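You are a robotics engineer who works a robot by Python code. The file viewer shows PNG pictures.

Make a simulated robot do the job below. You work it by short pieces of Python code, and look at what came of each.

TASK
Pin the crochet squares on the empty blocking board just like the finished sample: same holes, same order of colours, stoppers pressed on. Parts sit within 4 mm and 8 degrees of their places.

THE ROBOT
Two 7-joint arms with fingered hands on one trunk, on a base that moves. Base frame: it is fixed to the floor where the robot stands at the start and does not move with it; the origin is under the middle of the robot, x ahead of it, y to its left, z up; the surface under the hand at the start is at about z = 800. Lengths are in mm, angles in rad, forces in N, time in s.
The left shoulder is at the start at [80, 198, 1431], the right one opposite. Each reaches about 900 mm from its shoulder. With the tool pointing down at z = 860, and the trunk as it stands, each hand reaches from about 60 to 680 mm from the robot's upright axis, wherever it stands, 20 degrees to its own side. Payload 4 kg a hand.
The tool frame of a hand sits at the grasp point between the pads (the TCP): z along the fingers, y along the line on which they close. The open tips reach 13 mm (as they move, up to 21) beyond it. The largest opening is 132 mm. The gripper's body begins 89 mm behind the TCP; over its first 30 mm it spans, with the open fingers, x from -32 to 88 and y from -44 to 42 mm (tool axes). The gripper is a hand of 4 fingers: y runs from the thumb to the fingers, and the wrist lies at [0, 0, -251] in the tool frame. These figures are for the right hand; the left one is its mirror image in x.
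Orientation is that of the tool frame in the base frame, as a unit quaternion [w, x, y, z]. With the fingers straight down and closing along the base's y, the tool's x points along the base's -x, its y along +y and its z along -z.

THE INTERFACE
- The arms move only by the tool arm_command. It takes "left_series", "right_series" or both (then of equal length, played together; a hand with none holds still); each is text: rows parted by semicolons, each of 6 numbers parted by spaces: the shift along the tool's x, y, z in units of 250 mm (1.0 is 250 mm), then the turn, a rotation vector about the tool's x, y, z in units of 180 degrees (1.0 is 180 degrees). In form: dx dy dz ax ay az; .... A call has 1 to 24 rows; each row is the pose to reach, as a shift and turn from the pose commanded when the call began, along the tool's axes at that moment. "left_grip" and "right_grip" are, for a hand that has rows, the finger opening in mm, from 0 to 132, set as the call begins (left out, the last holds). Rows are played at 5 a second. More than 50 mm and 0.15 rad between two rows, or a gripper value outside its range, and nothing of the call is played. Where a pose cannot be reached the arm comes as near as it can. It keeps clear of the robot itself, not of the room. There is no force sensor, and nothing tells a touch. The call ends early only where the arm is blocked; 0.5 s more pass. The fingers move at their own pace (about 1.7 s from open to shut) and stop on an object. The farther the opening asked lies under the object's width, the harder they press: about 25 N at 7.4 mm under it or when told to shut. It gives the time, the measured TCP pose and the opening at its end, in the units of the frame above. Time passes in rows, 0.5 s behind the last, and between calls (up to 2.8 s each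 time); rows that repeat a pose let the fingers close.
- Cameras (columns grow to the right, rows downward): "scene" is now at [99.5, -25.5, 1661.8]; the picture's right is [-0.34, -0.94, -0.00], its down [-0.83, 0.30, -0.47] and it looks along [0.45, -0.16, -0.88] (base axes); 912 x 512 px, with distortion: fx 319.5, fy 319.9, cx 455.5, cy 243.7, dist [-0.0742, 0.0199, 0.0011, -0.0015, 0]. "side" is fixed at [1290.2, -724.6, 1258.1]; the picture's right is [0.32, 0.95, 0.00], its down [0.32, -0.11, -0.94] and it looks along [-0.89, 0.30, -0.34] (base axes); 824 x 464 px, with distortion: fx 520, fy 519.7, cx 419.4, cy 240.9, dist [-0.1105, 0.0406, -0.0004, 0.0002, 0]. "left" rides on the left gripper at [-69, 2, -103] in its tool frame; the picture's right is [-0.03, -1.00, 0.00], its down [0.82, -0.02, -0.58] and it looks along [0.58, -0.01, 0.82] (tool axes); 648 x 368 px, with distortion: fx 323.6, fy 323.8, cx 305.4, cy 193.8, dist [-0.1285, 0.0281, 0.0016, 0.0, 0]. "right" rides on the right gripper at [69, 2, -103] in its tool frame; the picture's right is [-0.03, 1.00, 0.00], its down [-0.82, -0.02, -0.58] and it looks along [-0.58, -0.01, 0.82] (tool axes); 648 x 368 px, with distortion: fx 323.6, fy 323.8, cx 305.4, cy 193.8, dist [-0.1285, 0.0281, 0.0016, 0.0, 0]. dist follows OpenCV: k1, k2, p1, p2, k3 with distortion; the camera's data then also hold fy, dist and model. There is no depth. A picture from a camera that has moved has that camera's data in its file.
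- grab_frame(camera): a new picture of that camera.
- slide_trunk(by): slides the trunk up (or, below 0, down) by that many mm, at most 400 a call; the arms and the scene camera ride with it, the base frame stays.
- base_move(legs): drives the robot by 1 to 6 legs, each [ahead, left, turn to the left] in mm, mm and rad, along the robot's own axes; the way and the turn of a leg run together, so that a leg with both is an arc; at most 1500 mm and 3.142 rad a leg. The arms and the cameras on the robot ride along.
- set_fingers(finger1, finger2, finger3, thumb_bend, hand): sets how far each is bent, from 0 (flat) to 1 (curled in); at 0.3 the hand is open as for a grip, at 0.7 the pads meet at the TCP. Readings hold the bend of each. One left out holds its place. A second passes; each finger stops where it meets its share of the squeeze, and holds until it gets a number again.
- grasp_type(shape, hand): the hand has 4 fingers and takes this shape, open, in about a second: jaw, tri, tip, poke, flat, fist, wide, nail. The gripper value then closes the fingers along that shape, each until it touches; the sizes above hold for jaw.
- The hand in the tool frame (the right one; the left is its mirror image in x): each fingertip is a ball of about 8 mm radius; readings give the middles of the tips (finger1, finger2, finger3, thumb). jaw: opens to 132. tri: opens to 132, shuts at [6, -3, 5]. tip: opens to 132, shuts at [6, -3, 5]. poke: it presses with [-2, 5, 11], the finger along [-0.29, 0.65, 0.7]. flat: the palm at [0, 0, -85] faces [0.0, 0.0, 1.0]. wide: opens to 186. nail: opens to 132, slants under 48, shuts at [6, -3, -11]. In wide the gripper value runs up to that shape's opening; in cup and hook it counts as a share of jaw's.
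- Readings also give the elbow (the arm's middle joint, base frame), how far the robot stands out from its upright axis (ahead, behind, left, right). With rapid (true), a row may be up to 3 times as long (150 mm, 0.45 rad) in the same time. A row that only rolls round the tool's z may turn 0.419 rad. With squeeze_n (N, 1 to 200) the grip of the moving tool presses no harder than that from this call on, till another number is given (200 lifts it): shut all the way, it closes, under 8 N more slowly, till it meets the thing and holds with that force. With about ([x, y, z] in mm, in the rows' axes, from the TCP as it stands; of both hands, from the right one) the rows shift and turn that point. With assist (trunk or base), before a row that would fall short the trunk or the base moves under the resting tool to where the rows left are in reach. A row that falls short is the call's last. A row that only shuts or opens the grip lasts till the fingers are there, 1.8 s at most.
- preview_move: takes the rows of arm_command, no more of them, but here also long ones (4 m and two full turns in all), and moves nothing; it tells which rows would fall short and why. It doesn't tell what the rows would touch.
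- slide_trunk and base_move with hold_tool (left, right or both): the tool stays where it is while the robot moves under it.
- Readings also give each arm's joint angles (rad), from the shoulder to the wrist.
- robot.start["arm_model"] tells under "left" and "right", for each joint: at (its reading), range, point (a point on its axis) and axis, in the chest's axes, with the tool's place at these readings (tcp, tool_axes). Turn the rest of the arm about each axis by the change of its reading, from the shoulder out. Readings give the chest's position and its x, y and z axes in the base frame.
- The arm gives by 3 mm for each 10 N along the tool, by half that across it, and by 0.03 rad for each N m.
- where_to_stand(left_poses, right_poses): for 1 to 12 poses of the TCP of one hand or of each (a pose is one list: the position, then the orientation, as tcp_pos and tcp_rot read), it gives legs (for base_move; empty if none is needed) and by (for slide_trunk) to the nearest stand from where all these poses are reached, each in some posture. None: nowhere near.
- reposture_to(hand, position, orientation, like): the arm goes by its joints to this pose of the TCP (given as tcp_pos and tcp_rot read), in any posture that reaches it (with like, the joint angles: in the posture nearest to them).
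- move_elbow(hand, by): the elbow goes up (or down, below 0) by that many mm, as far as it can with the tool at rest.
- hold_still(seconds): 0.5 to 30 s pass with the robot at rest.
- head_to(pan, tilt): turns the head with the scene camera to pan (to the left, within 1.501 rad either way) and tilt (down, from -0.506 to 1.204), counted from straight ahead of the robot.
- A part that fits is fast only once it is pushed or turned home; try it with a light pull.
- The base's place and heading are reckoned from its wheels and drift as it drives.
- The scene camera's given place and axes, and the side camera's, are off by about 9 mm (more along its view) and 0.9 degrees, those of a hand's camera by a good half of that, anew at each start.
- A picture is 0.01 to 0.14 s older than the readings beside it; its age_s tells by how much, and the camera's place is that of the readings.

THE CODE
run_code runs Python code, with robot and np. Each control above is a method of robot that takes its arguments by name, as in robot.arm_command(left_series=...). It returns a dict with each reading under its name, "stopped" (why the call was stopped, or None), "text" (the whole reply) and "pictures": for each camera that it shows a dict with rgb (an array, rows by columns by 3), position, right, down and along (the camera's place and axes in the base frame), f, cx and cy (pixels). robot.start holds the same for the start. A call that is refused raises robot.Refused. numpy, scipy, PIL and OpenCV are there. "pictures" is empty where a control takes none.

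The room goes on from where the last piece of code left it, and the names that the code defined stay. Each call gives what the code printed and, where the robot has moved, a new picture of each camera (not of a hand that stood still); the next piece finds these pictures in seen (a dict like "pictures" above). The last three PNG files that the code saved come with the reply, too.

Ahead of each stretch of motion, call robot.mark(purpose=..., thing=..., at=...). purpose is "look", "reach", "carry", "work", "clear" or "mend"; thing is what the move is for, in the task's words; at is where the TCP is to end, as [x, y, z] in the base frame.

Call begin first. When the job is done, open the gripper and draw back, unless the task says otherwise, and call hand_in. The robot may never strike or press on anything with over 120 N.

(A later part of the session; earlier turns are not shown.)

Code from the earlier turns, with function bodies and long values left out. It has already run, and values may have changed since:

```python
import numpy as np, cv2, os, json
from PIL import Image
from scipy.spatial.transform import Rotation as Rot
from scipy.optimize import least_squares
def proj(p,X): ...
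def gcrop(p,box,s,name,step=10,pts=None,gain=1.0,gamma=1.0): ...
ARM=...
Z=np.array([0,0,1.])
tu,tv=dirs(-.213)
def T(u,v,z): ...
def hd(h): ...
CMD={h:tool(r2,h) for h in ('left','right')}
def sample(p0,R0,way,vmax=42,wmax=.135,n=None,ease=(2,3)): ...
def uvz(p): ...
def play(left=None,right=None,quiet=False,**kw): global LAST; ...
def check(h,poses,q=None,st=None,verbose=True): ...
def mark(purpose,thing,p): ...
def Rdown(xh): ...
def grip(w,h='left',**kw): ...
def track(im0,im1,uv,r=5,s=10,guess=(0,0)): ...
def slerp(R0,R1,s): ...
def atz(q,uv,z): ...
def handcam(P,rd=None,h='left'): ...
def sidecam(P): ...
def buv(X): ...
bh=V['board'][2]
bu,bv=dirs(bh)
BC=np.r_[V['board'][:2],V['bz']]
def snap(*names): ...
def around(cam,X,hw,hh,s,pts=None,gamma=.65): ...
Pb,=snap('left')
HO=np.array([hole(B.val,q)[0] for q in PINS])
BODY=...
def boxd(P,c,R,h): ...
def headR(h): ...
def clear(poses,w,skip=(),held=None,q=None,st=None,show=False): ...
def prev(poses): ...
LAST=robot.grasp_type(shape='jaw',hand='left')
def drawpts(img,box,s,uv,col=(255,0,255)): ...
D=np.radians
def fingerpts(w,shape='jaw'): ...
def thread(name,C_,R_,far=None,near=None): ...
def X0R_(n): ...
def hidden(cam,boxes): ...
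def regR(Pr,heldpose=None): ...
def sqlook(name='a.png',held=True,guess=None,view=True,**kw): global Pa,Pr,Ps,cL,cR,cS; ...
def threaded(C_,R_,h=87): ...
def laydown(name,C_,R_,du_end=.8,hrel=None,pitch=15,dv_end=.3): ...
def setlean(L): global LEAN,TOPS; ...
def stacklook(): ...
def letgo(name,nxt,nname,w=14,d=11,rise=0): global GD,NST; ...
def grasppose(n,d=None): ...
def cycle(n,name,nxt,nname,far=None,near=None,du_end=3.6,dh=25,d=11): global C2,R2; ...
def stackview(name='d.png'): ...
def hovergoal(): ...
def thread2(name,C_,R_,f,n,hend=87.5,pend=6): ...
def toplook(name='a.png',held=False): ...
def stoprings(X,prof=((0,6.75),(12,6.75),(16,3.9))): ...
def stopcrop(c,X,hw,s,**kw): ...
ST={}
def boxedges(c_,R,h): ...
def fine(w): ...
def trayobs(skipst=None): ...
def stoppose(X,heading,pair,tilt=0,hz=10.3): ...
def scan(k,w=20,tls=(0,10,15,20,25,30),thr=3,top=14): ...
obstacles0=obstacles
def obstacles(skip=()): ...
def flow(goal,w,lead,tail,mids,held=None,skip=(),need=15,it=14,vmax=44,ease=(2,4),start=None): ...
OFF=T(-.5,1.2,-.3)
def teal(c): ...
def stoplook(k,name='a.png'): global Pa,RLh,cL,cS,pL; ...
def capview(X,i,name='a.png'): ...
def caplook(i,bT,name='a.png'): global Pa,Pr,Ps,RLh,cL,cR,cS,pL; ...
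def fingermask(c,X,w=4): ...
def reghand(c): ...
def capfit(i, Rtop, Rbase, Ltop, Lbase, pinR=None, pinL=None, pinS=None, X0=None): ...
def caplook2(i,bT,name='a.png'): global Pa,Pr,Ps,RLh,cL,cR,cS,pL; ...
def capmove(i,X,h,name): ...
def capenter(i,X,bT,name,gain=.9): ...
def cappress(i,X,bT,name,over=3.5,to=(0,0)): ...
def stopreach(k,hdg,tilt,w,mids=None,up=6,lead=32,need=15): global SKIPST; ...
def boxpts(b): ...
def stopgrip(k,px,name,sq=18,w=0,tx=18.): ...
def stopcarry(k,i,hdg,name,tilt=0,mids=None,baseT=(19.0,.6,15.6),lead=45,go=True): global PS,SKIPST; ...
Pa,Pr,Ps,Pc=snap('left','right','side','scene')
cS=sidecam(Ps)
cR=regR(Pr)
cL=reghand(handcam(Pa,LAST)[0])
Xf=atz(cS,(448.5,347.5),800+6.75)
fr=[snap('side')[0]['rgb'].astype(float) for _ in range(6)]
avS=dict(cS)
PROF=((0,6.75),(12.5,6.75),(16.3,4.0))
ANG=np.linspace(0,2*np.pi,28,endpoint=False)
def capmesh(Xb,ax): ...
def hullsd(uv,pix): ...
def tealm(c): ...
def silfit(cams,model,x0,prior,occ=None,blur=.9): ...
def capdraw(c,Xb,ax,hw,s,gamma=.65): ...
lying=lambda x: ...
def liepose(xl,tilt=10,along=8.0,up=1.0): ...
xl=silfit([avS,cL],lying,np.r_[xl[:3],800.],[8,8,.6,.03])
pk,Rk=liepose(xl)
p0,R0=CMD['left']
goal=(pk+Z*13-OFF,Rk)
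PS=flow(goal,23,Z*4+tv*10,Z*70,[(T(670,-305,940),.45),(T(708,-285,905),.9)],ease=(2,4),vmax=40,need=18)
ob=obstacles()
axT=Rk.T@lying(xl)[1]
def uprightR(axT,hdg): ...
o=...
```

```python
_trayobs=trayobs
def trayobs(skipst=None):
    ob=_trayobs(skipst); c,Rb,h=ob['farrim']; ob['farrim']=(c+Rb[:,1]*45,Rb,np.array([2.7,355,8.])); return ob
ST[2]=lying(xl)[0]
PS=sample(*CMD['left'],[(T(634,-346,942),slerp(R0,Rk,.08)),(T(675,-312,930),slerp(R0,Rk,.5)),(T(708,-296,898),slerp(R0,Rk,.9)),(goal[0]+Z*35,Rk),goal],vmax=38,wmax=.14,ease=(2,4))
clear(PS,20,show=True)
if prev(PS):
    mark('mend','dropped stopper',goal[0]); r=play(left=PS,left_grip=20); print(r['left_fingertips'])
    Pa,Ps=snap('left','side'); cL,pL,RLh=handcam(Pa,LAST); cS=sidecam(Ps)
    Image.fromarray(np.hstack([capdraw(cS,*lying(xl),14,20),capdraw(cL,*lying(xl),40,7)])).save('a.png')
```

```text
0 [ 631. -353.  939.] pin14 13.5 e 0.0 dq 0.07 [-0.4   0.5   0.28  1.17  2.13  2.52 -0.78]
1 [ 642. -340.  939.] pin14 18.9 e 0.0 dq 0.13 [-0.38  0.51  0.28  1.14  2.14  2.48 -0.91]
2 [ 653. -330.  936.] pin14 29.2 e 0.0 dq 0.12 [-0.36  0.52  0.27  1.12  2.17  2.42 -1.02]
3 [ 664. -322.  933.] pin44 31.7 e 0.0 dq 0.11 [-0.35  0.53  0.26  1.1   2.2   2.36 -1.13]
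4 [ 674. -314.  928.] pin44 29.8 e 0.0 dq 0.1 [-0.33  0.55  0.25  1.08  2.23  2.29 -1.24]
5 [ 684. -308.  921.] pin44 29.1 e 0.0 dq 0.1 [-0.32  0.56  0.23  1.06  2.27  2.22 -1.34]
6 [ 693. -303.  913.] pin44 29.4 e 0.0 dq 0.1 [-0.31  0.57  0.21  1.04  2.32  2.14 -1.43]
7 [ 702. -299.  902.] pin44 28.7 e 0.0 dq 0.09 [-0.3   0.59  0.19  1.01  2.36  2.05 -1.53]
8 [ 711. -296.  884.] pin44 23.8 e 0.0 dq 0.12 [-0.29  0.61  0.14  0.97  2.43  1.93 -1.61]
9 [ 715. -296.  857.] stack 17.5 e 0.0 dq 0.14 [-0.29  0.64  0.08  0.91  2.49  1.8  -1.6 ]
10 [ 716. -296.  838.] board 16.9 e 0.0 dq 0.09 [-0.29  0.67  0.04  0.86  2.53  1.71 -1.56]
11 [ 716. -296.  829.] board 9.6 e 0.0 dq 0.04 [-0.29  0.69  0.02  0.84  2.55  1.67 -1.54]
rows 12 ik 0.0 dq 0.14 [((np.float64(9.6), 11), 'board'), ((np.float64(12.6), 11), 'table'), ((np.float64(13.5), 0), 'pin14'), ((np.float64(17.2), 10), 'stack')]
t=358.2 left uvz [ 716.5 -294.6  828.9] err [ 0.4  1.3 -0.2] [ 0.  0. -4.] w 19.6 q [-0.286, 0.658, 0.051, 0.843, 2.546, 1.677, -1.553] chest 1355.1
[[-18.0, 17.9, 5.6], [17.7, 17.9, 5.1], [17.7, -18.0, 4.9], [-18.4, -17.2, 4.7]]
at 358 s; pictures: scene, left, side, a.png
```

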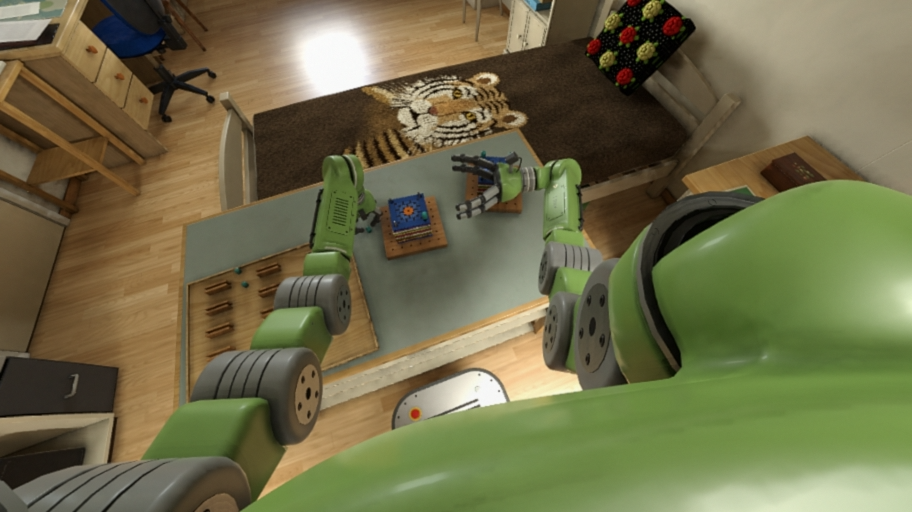

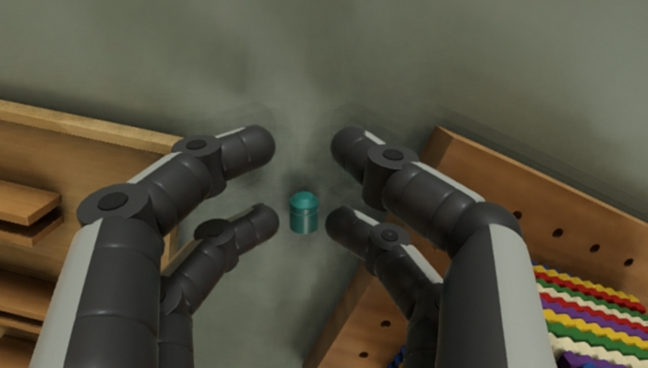

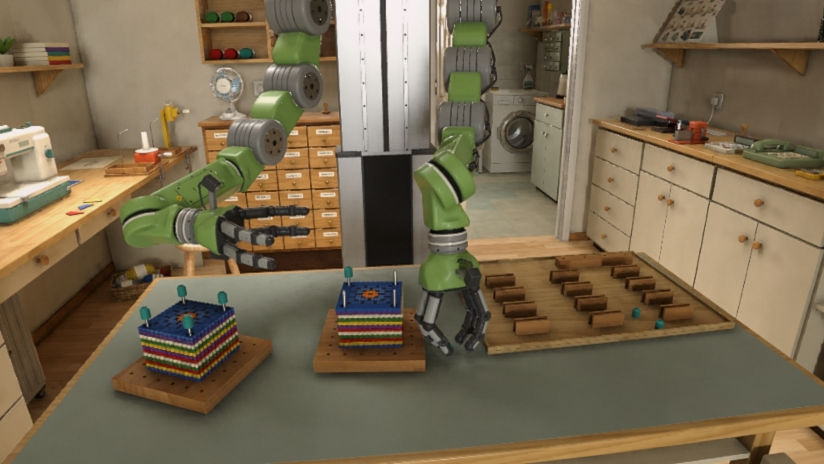

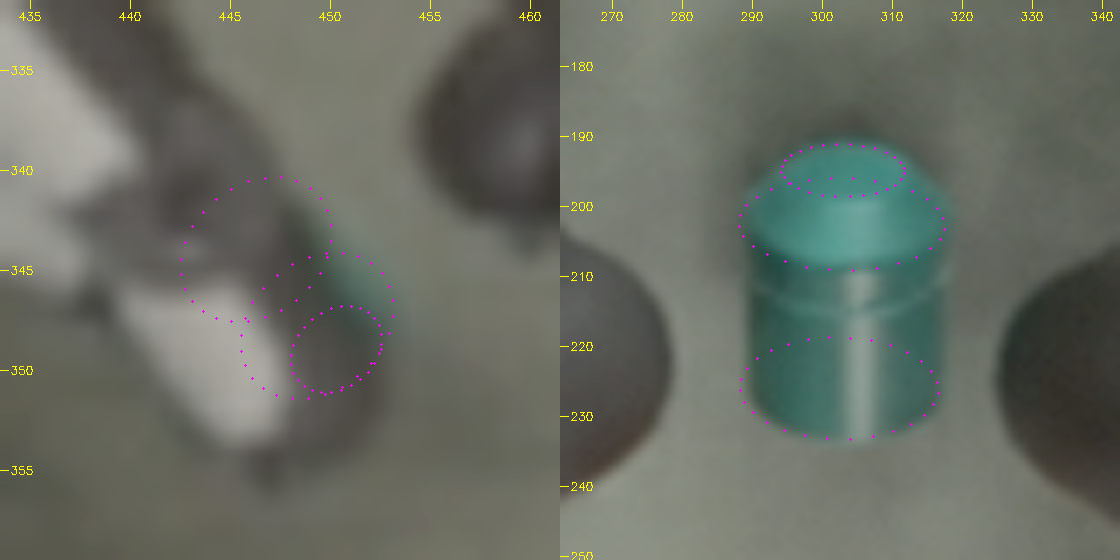

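```python
xl2=silfit([cL],lying,xl,[3,3,.2,.05]); print(xl2.round(2),np.degrees(xl2[2]))
xl3=silfit([cL],lying,xl2,[3,3,.2,3]); print('free height',xl3.round(2))
Xb,ax=lying(xl2); G_=Xb+ax*8.5; ft=np.array(LAST['left_fingertips']); mid=(ft[1]+ft[2])/2; mid=np.array([17.9,mid[1],5.]); print('pinch point in tool',(RLh.T@(G_-pL)).round(1),'axis',(RLh.T@ax).round(3),mid)
p,R=CMD['left']; d=G_+Z*(1.25+4)-(pL+RLh@mid); print(uvz(d).round(1))
mark('mend','dropped stopper',p+d); r=play(left=[(p+d*[1,1,.55],R),(p+d,R)])
Pa,Ps=snap('left','side'); cL,pL,RLh=handcam(Pa,LAST); cS=sidecam(Ps)
xl2=silfit([cL],lying,xl2,[3,3,.2,.05]); print(xl2.round(2),np.degrees(xl2[2])); Xb,ax=lying(xl2); G_=Xb+ax*8.5; print('pinch point in tool',(RLh.T@(G_-pL)).round(1),r['left_fingertips'])
Image.fromarray(np.hstack([capdraw(cS,*lying(xl2),14,20),capdraw(cL,*lying(xl2),40,7)])).save('a.png')
```

```text
cost 41.9
[ 699.87 -298.96    0.26  799.98] 14.686348561207549
cost 40.9
free height [ 698.89 -299.18    0.26  797.98]
pinch point in tool [20.6 -0.6 18.8] axis [-0.98  0.02  0.17] [17.9  -0.05  5.  ]
[-0.1 -0.6 -8.8]
t=358.8 left uvz [ 715.2 -294.6  820.2] err [-0.7  2.  -0.1] [-0.  0.  0.] w 19.6 q [-0.286, 0.663, 0.037, 0.829, 2.559, 1.646, -1.536] chest 1355.1
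cost 52.6
[ 700.68 -298.89    0.27  799.96] 15.534537849833363
pinch point in tool [17.2 -0.4 10.8] [[-18.0, 17.9, 5.6], [17.7, 17.9, 5.1], [17.7, -18.0, 4.9], [-18.4, -17.2, 4.7]]
at 359 s; pictures: scene, left, side, a.png
```

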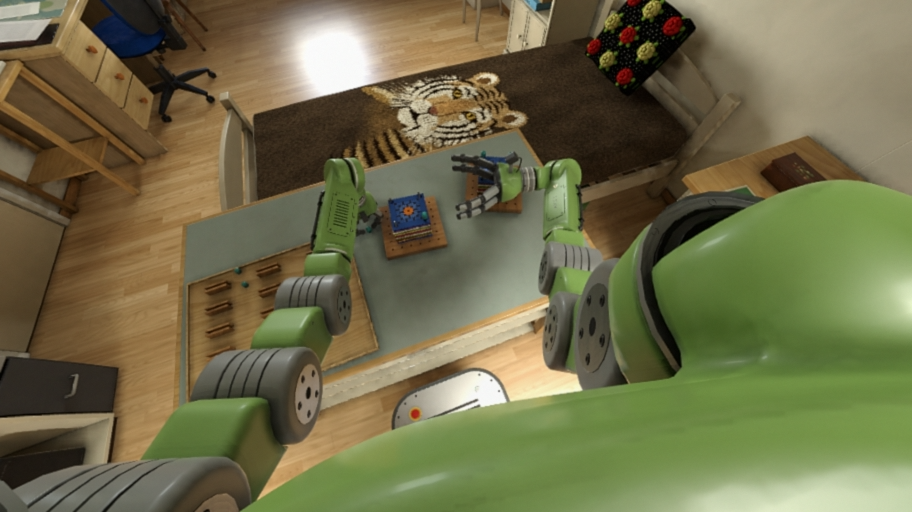

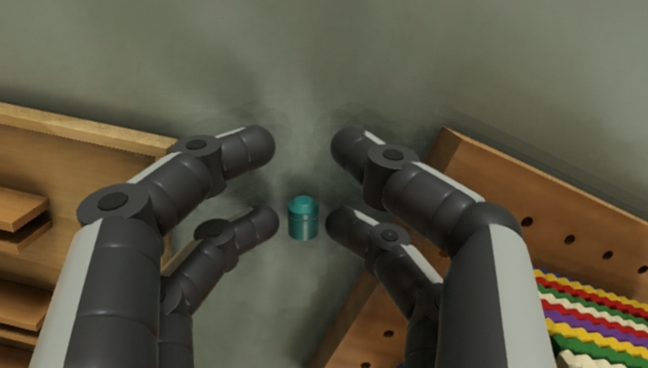

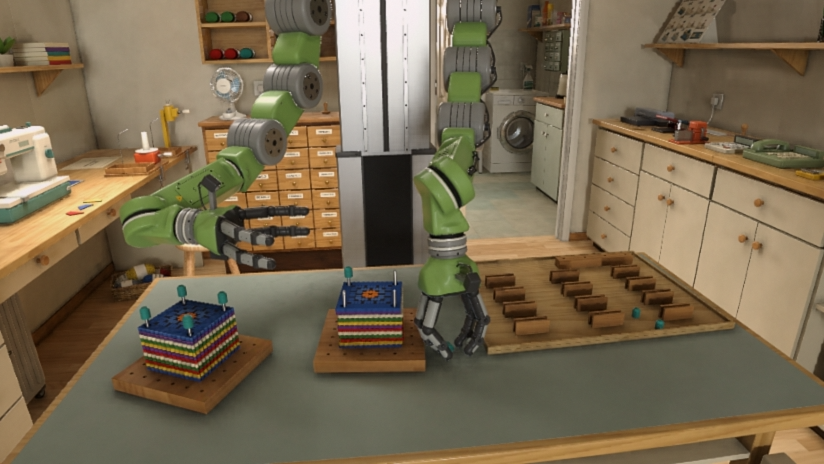

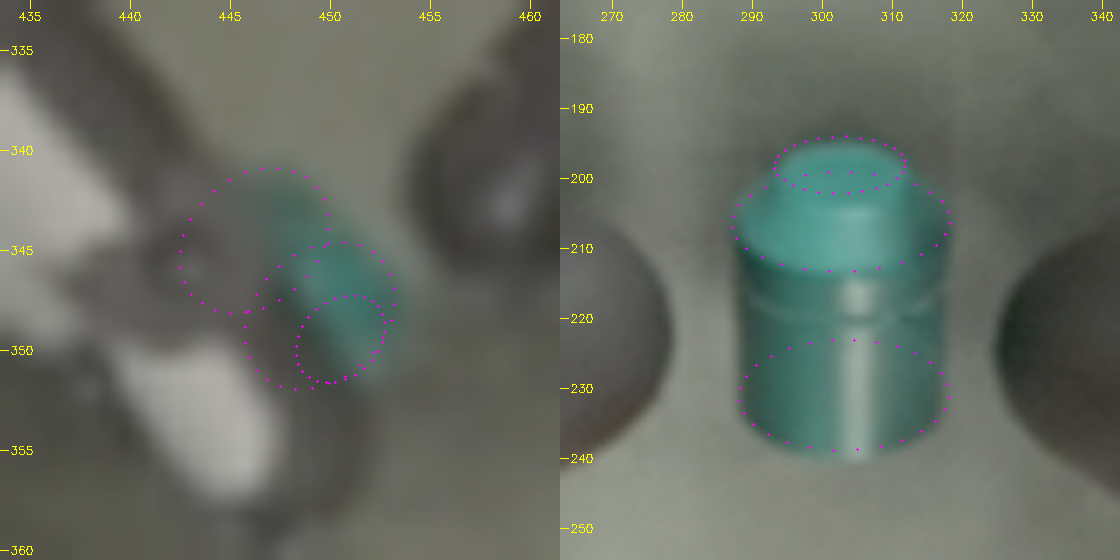

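```python
p,R=CMD['left']; d=RLh@np.array([-.3,-.35,5.8]); print(uvz(d).round(2))
S=fingerpts(20); P=S[:,:3]@RLh.T+pL+d; print('board gap',(boxd(P,*obstacles()['board'])-S[:,3]).min())
mark('mend','dropped stopper',p+d); r=play(left=[(p+d*.7,R),(p+d,R)]); print(r['left_fingertips'])
Pa,=snap('left'); cL,pL,RLh=handcam(Pa,LAST); xl2=silfit([cL],lying,xl2,[3,3,.2,.05]); Xb,ax=lying(xl2); G_=Xb+ax*8.5; e=RLh.T@(G_-pL); print('pinch point in tool',e.round(1))
im0=capdraw(cL,*lying(xl2),40,7); Pop=Pa
if abs(e[1])<1.2 and e[2]<7:
    r=grip(0,squeeze_n=7); print(r['left_fingertips'],r['left_bend'])
    Pa,=snap('left'); cL,pL,RLh=handcam(Pa,LAST)
Image.fromarray(np.hstack([im0,capdraw(cL,*lying(xl2),40,7)])).save('a.png')
```

```text
[ 1.35 -0.03 -5.66]
board gap 1.6908948475647563
t=359.6 left uvz [ 717.6 -295.6  817.8] err [0.3 1.  3.2] [-0.  0.  0.] w 20.2 q [-0.286, 0.688, 0.019, 0.798, 2.571, 1.616, -1.524] chest 1356.7
[[-18.0, 17.9, 5.6], [17.7, 17.9, 5.1], [18.3, -16.9, 5.1], [-18.4, -17.2, 4.7]]
cost 47.7
pinch point in tool [18.1 -0.3  7.9]
at 360 s; pictures: scene, side, a.png
```

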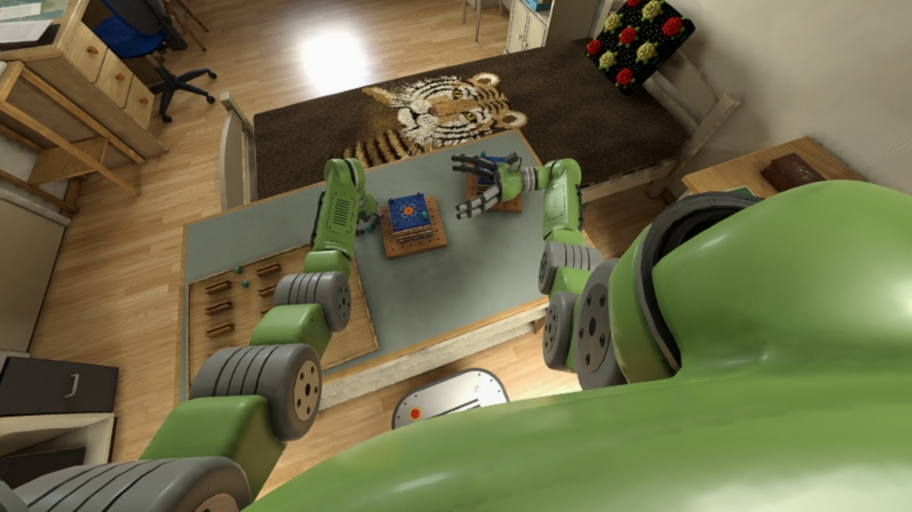

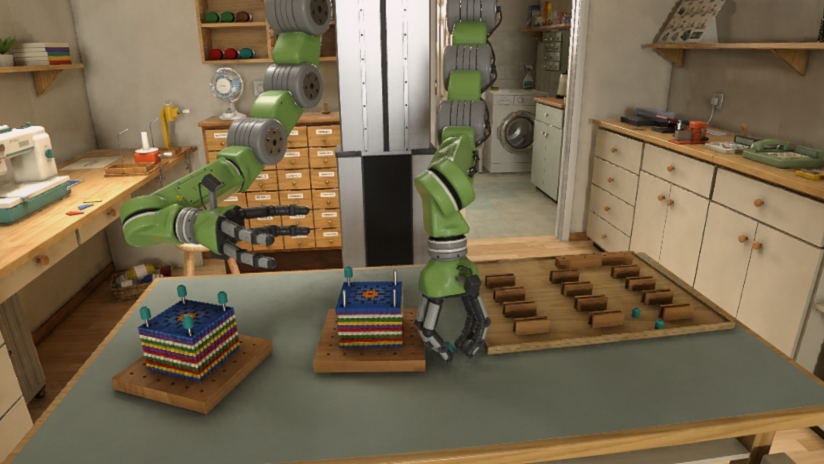

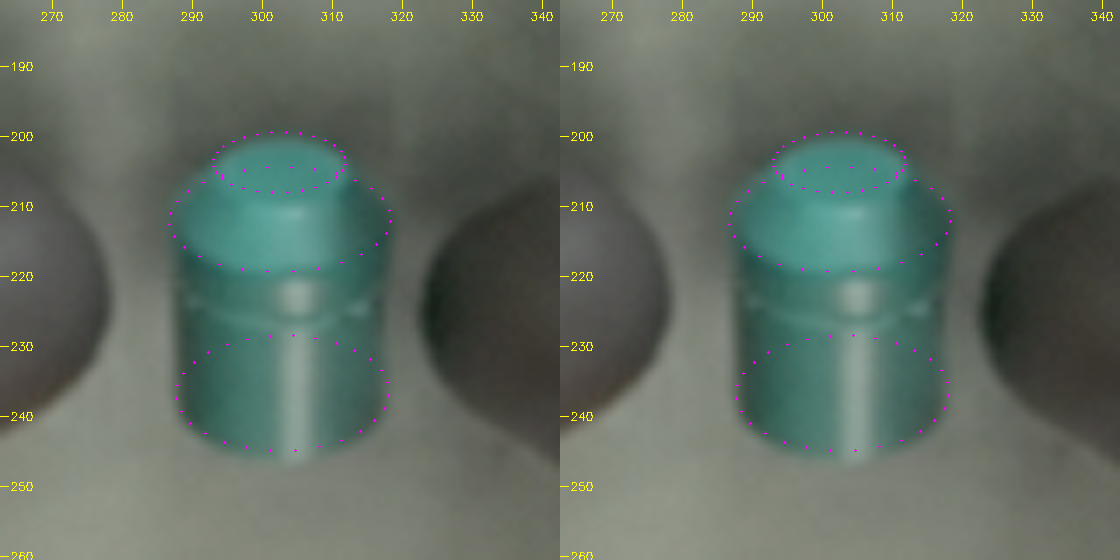

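```python
Pr,=snap('right'); cR=regR(Pr)
fr=[snap('side')[0]['rgb'].astype(float) for _ in range(4)]; avS2=dict(cS); avS2['rgb']=np.mean(fr,0).round().astype(np.uint8)
for px in ((315,370),(345,362),(385,362),(350,330)):
    u1,sc=track(avS['rgb'],avS2['rgb'],px,9,3); print(px,(u1-px).round(2),round(sc,2))
S=fingerpts(20); P=S[:,:3]@RLh.T+pL
edge=np.array([BC+bu*a+bv*80 for a in np.arange(-80,81,5)])
box=(405,300,485,365); im=gcrop(avS2,box,14,None,5,gamma=.6); drawpts(im,box,14,proj(cS,edge),(0,255,0)); drawpts(im,box,14,proj(cS,P)); Image.fromarray(im).save('a.png')
box=(300,100,500,340); im=gcrop(cL,box,4,None,20,gamma=.6); drawpts(im,box,4,proj(cL,edge),(0,255,0)); drawpts(im,box,4,proj(cL,P)); Image.fromarray(im).save('b.png')
k=np.argsort(boxd(P,*obstacles()['board'])-S[:,3])[:3]; print(S[k].round(1),(buv(P[k].T).T if False else [ (buv(q)-buv(BC)).round(1) for q in P[k]]),(P[:,2]-S[:,3]).min())
```

```text
reg n 11 rms 0.1025 d [-0.2  0.1  0.6] [-0.2 -0.7 -0.5]
(315, 370) [ 0.01 -0.09] 1.0
(345, 362) [-0.01 -0.15] 0.99
(385, 362) [ 0.06 -0.02] 1.0
(350, 330) [-0.06 -0.02] 1.0
[[ 18.  -32.8 -11.    9.8]
 [ 18.  -32.8 -11.    8.4]
 [ 18.  -37.1 -21.8   9.8]] [array([36.8, 93.1,  5.1]), array([36.8, 93.1,  5.1]), array([36.4, 88.5, 15.8])] 801.1801090847003
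at 360 s; pictures: a.png, b.png
```

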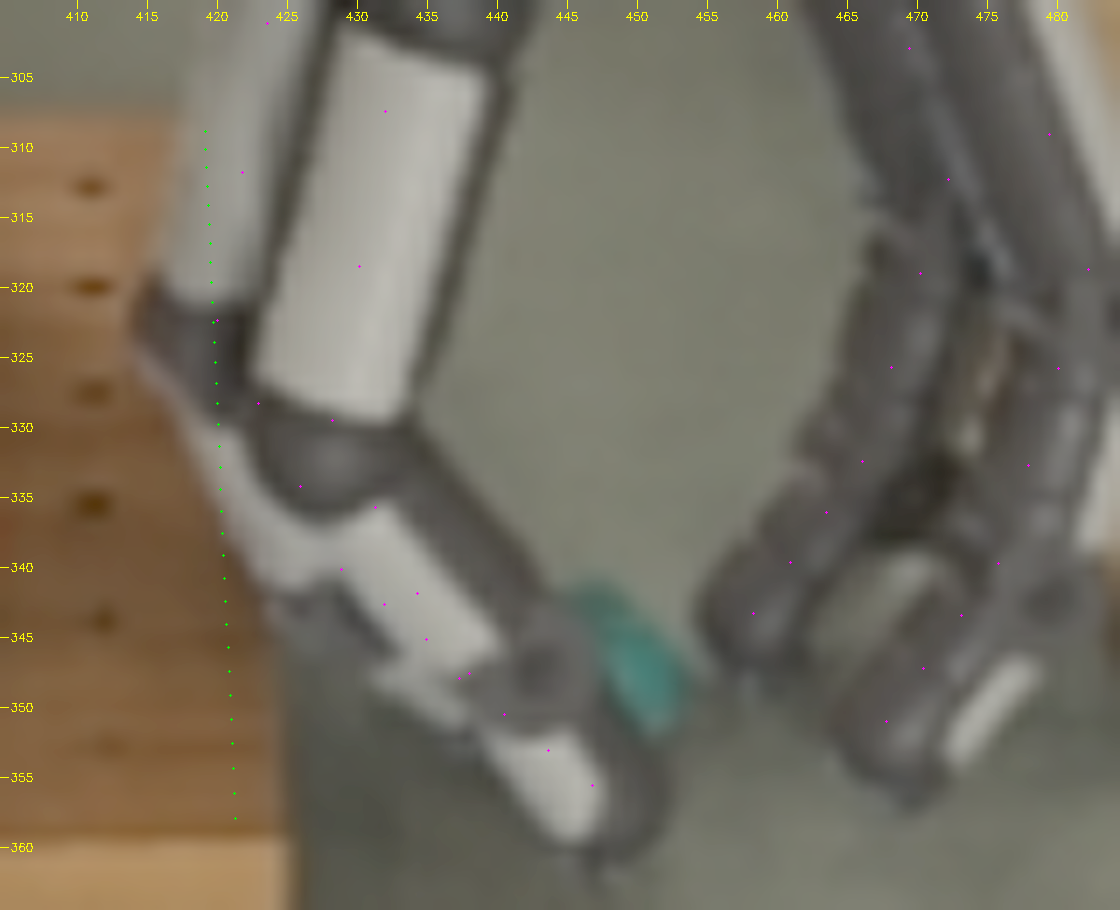

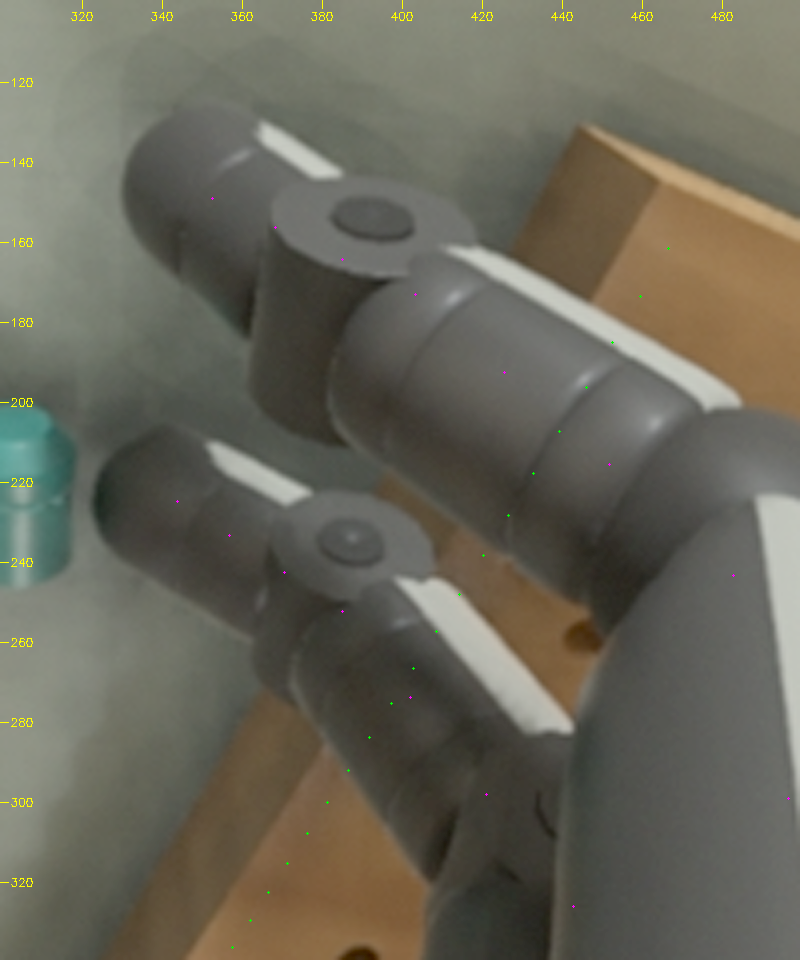

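```python
_obs0=obstacles0
def obstacles0(skip=()):
    ob=_obs0(skip); ob['board']=(BC-Z*10,headR(bh),np.array([86,86,10.])); return ob
r=grip(16); print(r['left_fingertips'])
Pa,=snap('left'); cL,pL,RLh=handcam(Pa,LAST); xl2=silfit([cL],lying,xl2,[3,3,.2,.05]); Xb,ax=lying(xl2); G_=Xb+ax*8.5; e=RLh.T@(G_-pL); print('pinch point in tool',e.round(1))
im0=capdraw(cL,*lying(xl2),40,7); Pop=Pa
Image.fromarray(im0).save('a.png')
```

```text
t=360.3 left uvz [ 716.6 -296.2  815.6] err [-0.7  0.4  1. ] [ 4.  1. -2.] w 14.5 q [-0.286, 0.688, 0.019, 0.796, 2.573, 1.614, -1.522] chest 1354.7
[[-18.6, 6.9, 1.4], [18.1, 13.6, 3.5], [18.2, -11.9, 2.6], [-19.1, -7.6, 2.2]]
cost 55.9
pinch point in tool [18.2  0.4  7.1]
at 361 s; pictures: scene, left, side, a.png
```

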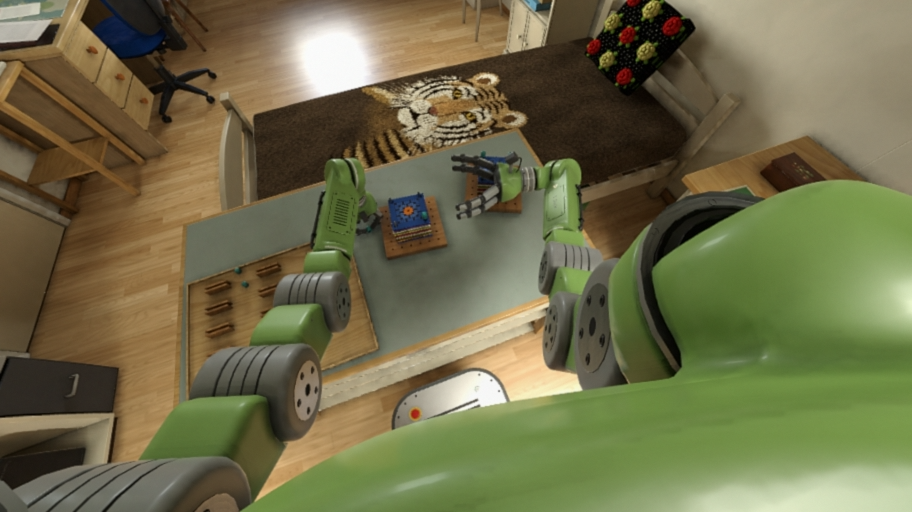

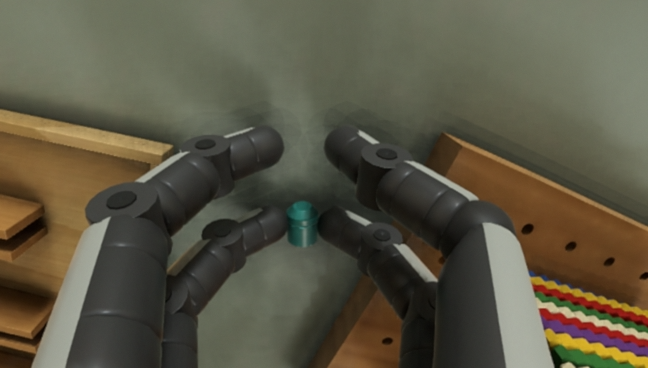

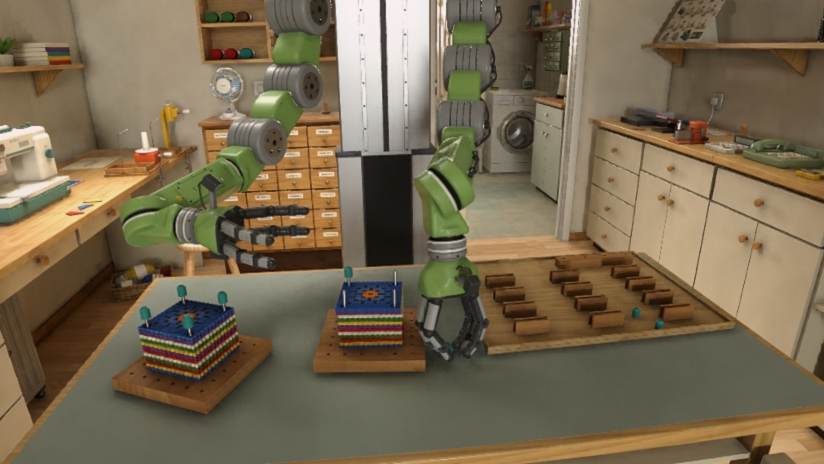

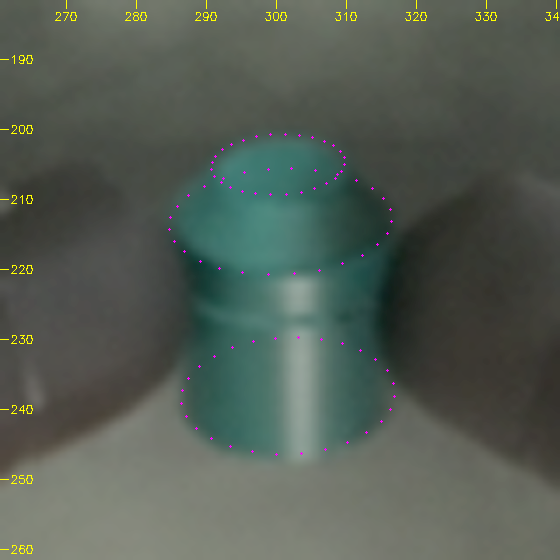

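```python
for _ in range(2):
    r=robot.grab_frame(camera='left'); print(r['time'] if 'time' in r else None, r.get('left_fingertips'), r.get('left_gripper_width'), r.get('left_bend'), r['pictures']['left'].get('age_s'))
print(r['text'][:500])
Pa=r['pictures']['left']; cL,pL,RLh=handcam(Pa,LAST)
Image.fromarray(np.hstack([gcrop(P_,(240,120,370,270),5,None,10,gamma=.7) for P_ in (Pop,Pa)])).save('a.png')
```

```text
None None None None 0.024
None None None None 0.024
taken
at 361 s; pictures: a.png
```

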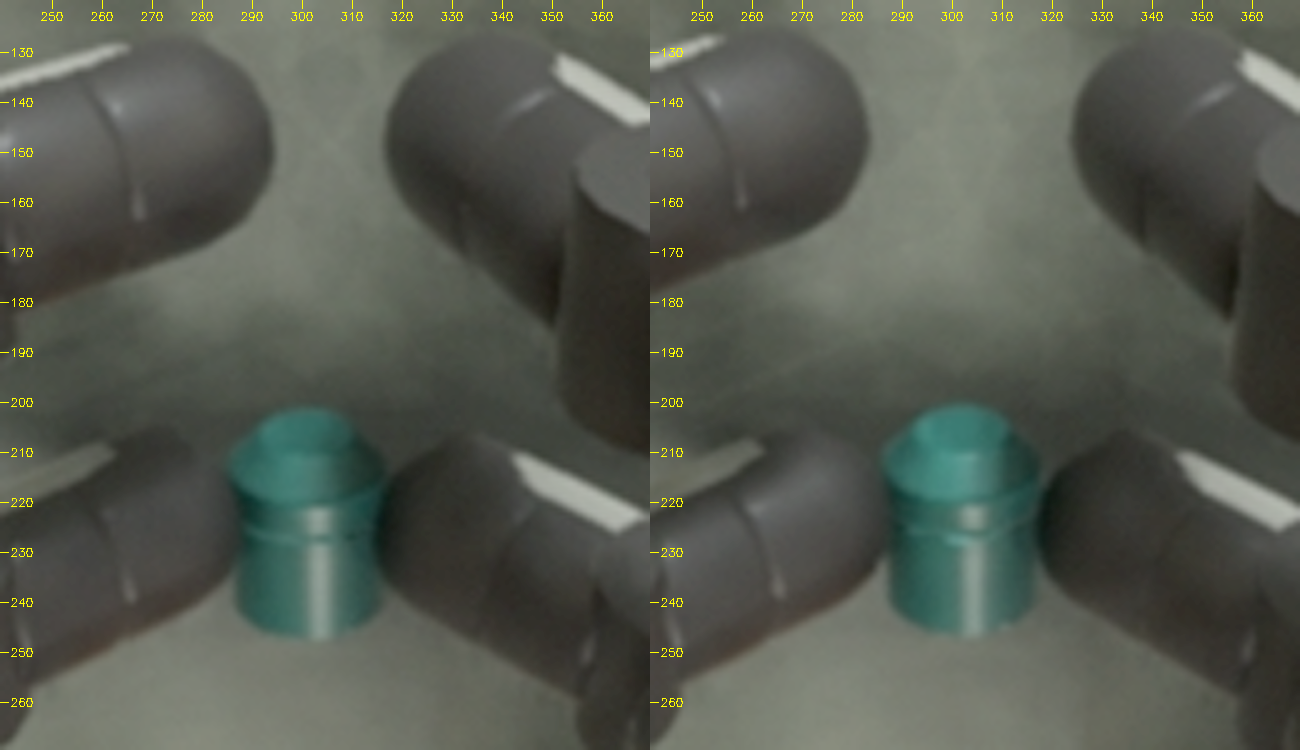

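```python
cL,pL,RLh=handcam(Pa); xl2=silfit([cL],lying,xl2,[3,3,.2,.05]); Xb,ax=lying(xl2); G_=Xb+ax*8.5; e=RLh.T@(G_-pL); print('pinch point in tool',e.round(1),uvz(pL))
def inhand(P,x0,prior=(3,2,3,.15,.15),name=None):
    c,pl,Rl=handcam(P); m=lambda x:(pl+Rl@x[:3],Rl@(Rot.from_rotvec([0,x[3],0])*Rot.from_rotvec([x[4],0,0])).apply([0,0,-1.]))
    x=silfit([c],m,np.array(x0,float),list(prior)); return x,capdraw(c,*m(x),40,7)
im0=capdraw(cL,*lying(xl2),40,7); Pop=Pa
mark('mend','dropped stopper',CMD['left'][0]); r=grip(0,squeeze_n=7); print(r['left_fingertips'],r['left_bend'])
Pa,=snap('left'); cL,pL,RLh=handcam(Pa,LAST); u1,sc=track(Pop['rgb'],Pa['rgb'],(302,212),11,12); print('moved in hand',(u1-(302,212)).round(1),round(sc,2))
Image.fromarray(np.hstack([gcrop(P_,(240,120,370,270),5,None,10,gamma=.7) for P_ in (Pop,Pa)])).save('a.png')
```

```text
cost 47.3
pinch point in tool [18.8 -0.   8.5] [ 717.1  -294.72  818.25]
t=361.7 left uvz [ 718.2 -297.2  818.5] err [ 0.8 -0.6  3.9] [-2.  2. -2.] w 0.3 q [-0.284, 0.689, 0.019, 0.796, 2.574, 1.616, -1.524] chest 1355.8
[[-17.5, 6.6, 5.3], [18.4, 11.7, 5.6], [18.4, -12.4, 5.1], [-17.7, -4.7, 4.1]] [0.7, 0.67, 0.67, 0.7]
moved in hand [1.5 9.6] 0.7
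at 362 s; pictures: scene, left, side, a.png
```

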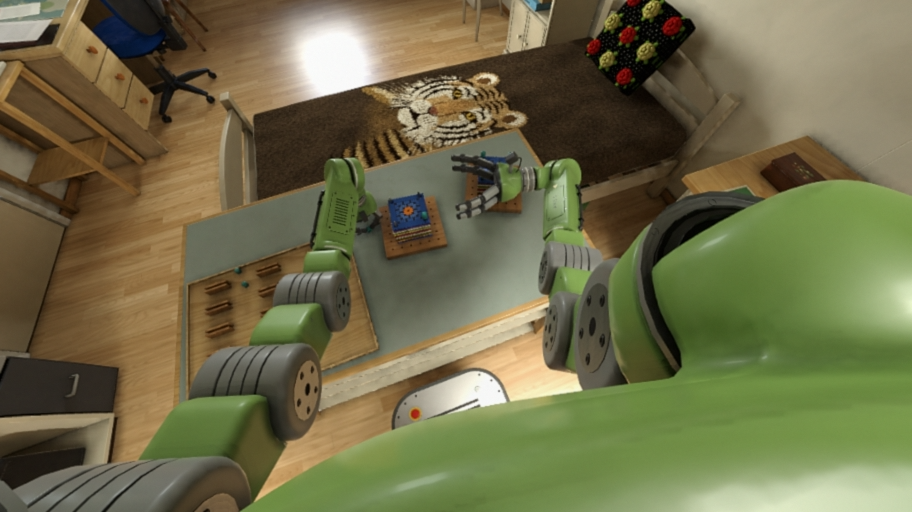

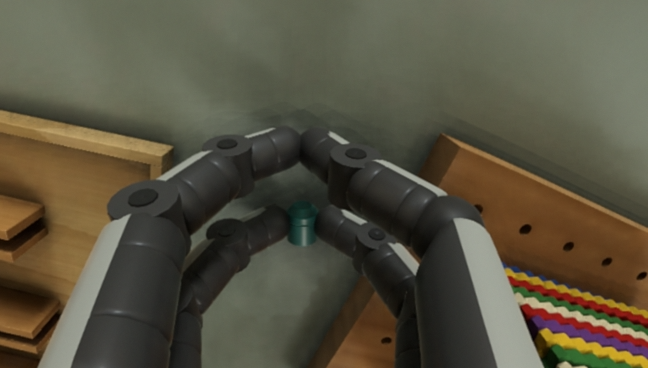

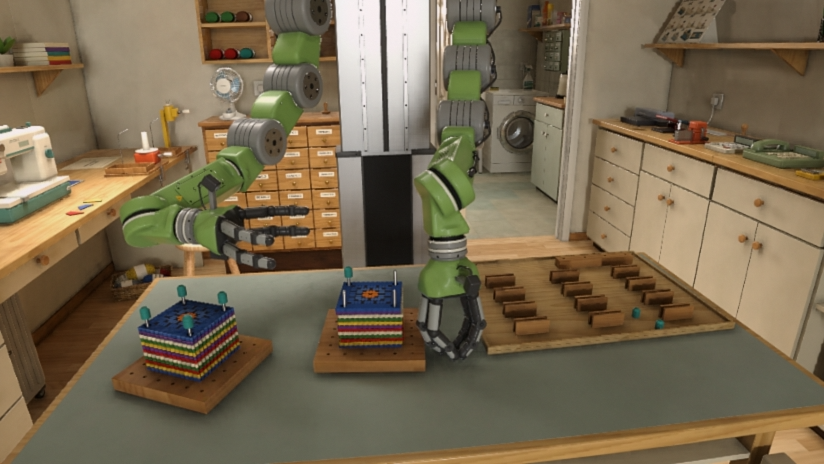

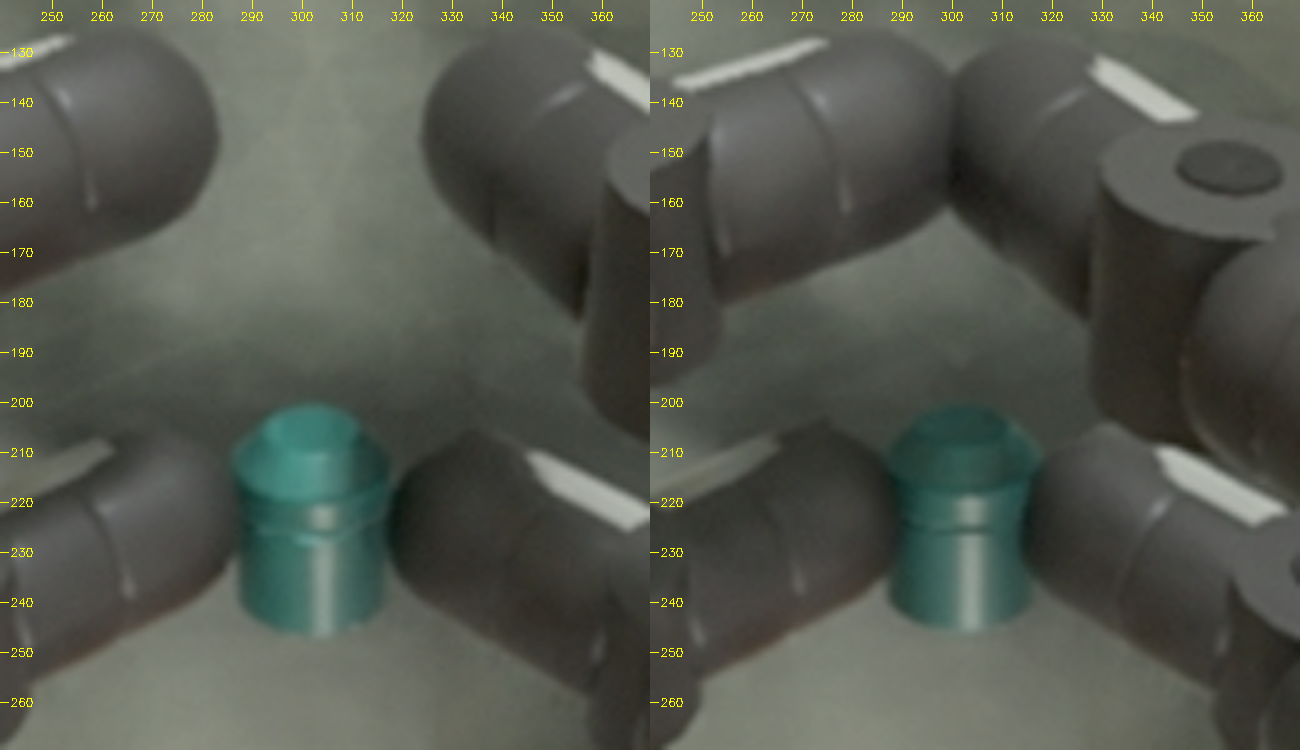

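```python
p,R=CMD['left']; Pg=Pa
def capT(P,x0,name=None):
    c,pl,Rl=handcam(P); m=lambda x:(pl+Rl@(x[:3]-8*axof(x)),Rl@axof(x))
    x=silfit([c],m,np.array(x0,float),[3,2,3,.15,.15]); return x,capdraw(c,*m(x),40,7)
def greenmask(P):
    im=P['rgb'].astype(np.float32); return (((im[...,1]+im[...,2])/2-im[...,0])/(im.sum(2)/3+15))
def capbox(P,box=(270,185,335,262),th=.2):
    g=greenmask(P)[box[1]:box[3],box[0]:box[2]]; g=cv2.resize(g,None,fx=8,fy=8,interpolation=cv2.INTER_CUBIC); m=(g>th).astype(np.uint8); n,lab,st_,ce=cv2.connectedComponentsWithStats(m); k=1+st_[1:,4].argmax()
    x,y,w,h,a=st_[k]; return np.array([box[0]+x/8-.5,box[0]+(x+w)/8-.5,box[1]+y/8-.5,box[1]+(y+h)/8-.5,a/64]).round(1)
print(capbox(Pop),capbox(Pg))
mark('mend','dropped stopper',p+Z*8); r=play(left=[(p+Z*z+tv*.6,R) for z in (3.5,6,8,8,8)]); print(r['left_fingertips'])
Pa,=snap('left'); print(capbox(Pa))
Image.fromarray(np.hstack([gcrop(P_,(240,170,370,270),5,None,10,gamma=.7) for P_ in (Pg,Pa)])).save('a.png')
```

```text
[ 285.2  319.4  199.8  246.1 1163.9] [286.4 318.  200.2 245.1 982.3]
t=362.9 left uvz [ 715.8 -294.7  821.4] err [-1.5  1.2 -1.2] [ 2.  1. -2.] w 0.4 q [-0.286, 0.665, 0.04, 0.827, 2.557, 1.651, -1.539] chest 1355.7
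[[-17.5, 6.6, 5.3], [18.4, 11.7, 5.6], [18.4, -12.4, 5.1], [-18.0, -4.2, 5.7]]
[287.  317.8 199.2 244.5 953.2]
at 363 s; pictures: scene, left, side, a.png
```

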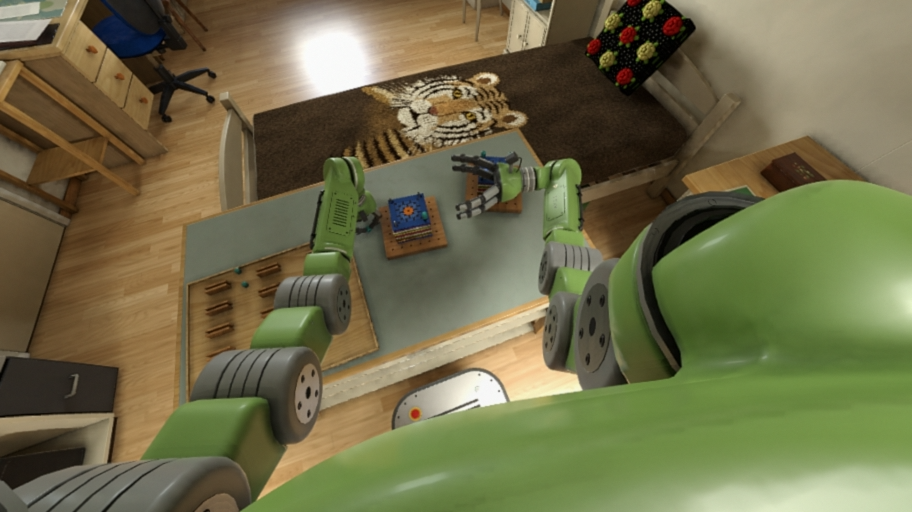

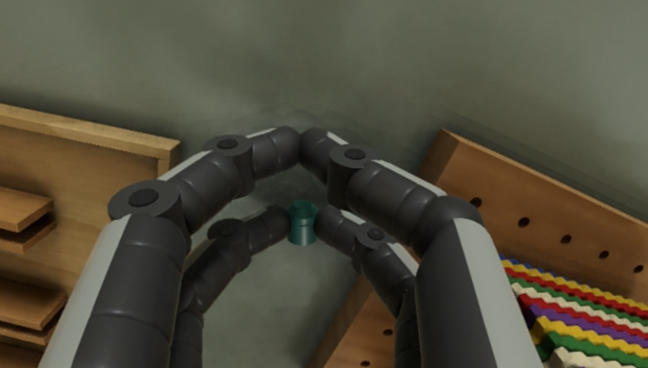

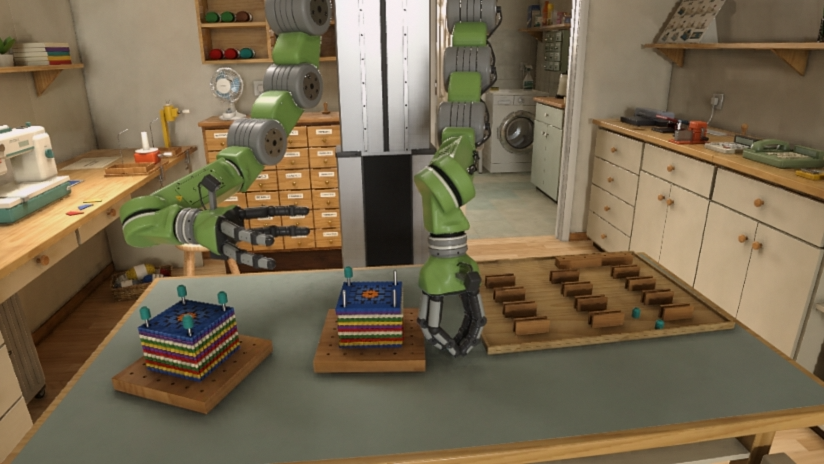

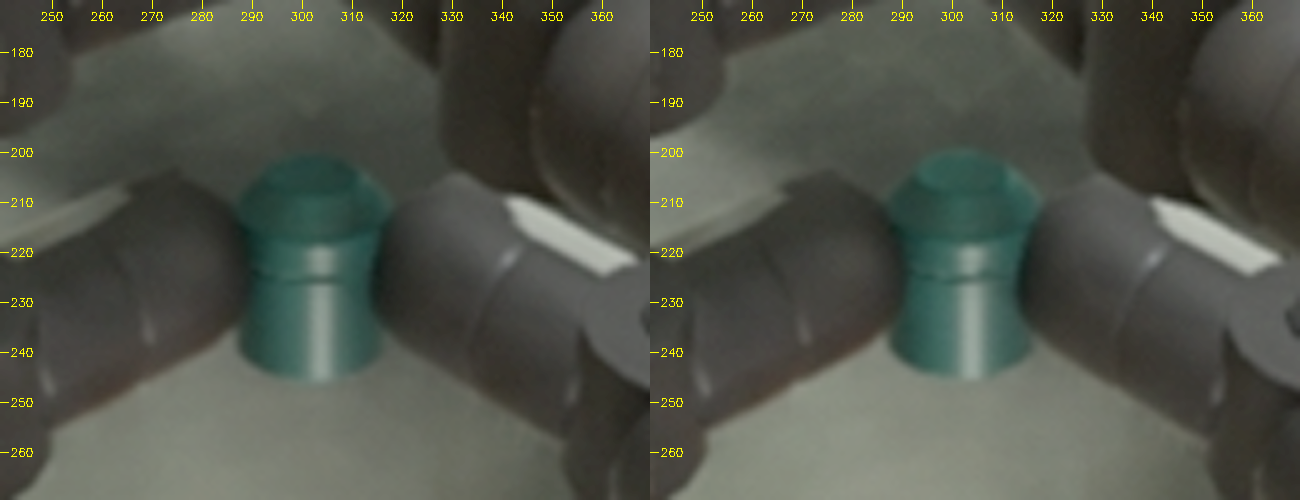

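```python
p,R=CMD['left']; P1_=Pa
mark('mend','dropped stopper',p+Z*7); r=play(left=[(p+Z*z,R) for z in (1,2,3,4,5,6,7)]); print(r['left_fingertips'])
Pa,=snap('left'); print(capbox(P1_),capbox(Pa)); u1,sc=track(P1_['rgb'],Pa['rgb'],(302,226),11,6); print('moved in hand',(u1-(302,226)).round(2),round(sc,2))
Image.fromarray(np.hstack([gcrop(P_,(240,170,370,270),5,None,10,gamma=.7) for P_ in (P1_,Pa)])).save('a.png')
```

```text
t=364.6 left uvz [ 716.1 -295.3  830.7] err [-1.2  0.7  1.1] [ 0.  0. -2.] w 0.4 q [-0.284, 0.656, 0.056, 0.845, 2.545, 1.681, -1.555] chest 1355.7
[[-17.5, 6.6, 5.3], [18.4, 11.7, 5.6], [18.4, -12.4, 5.1], [-18.0, -4.2, 5.7]]
[287.  317.8 199.2 244.5 953.2] [287.1 317.9 199.9 244.2 931.6]
moved in hand [ 0.   -0.03] 1.0
at 365 s; pictures: scene, left, side, a.png
```

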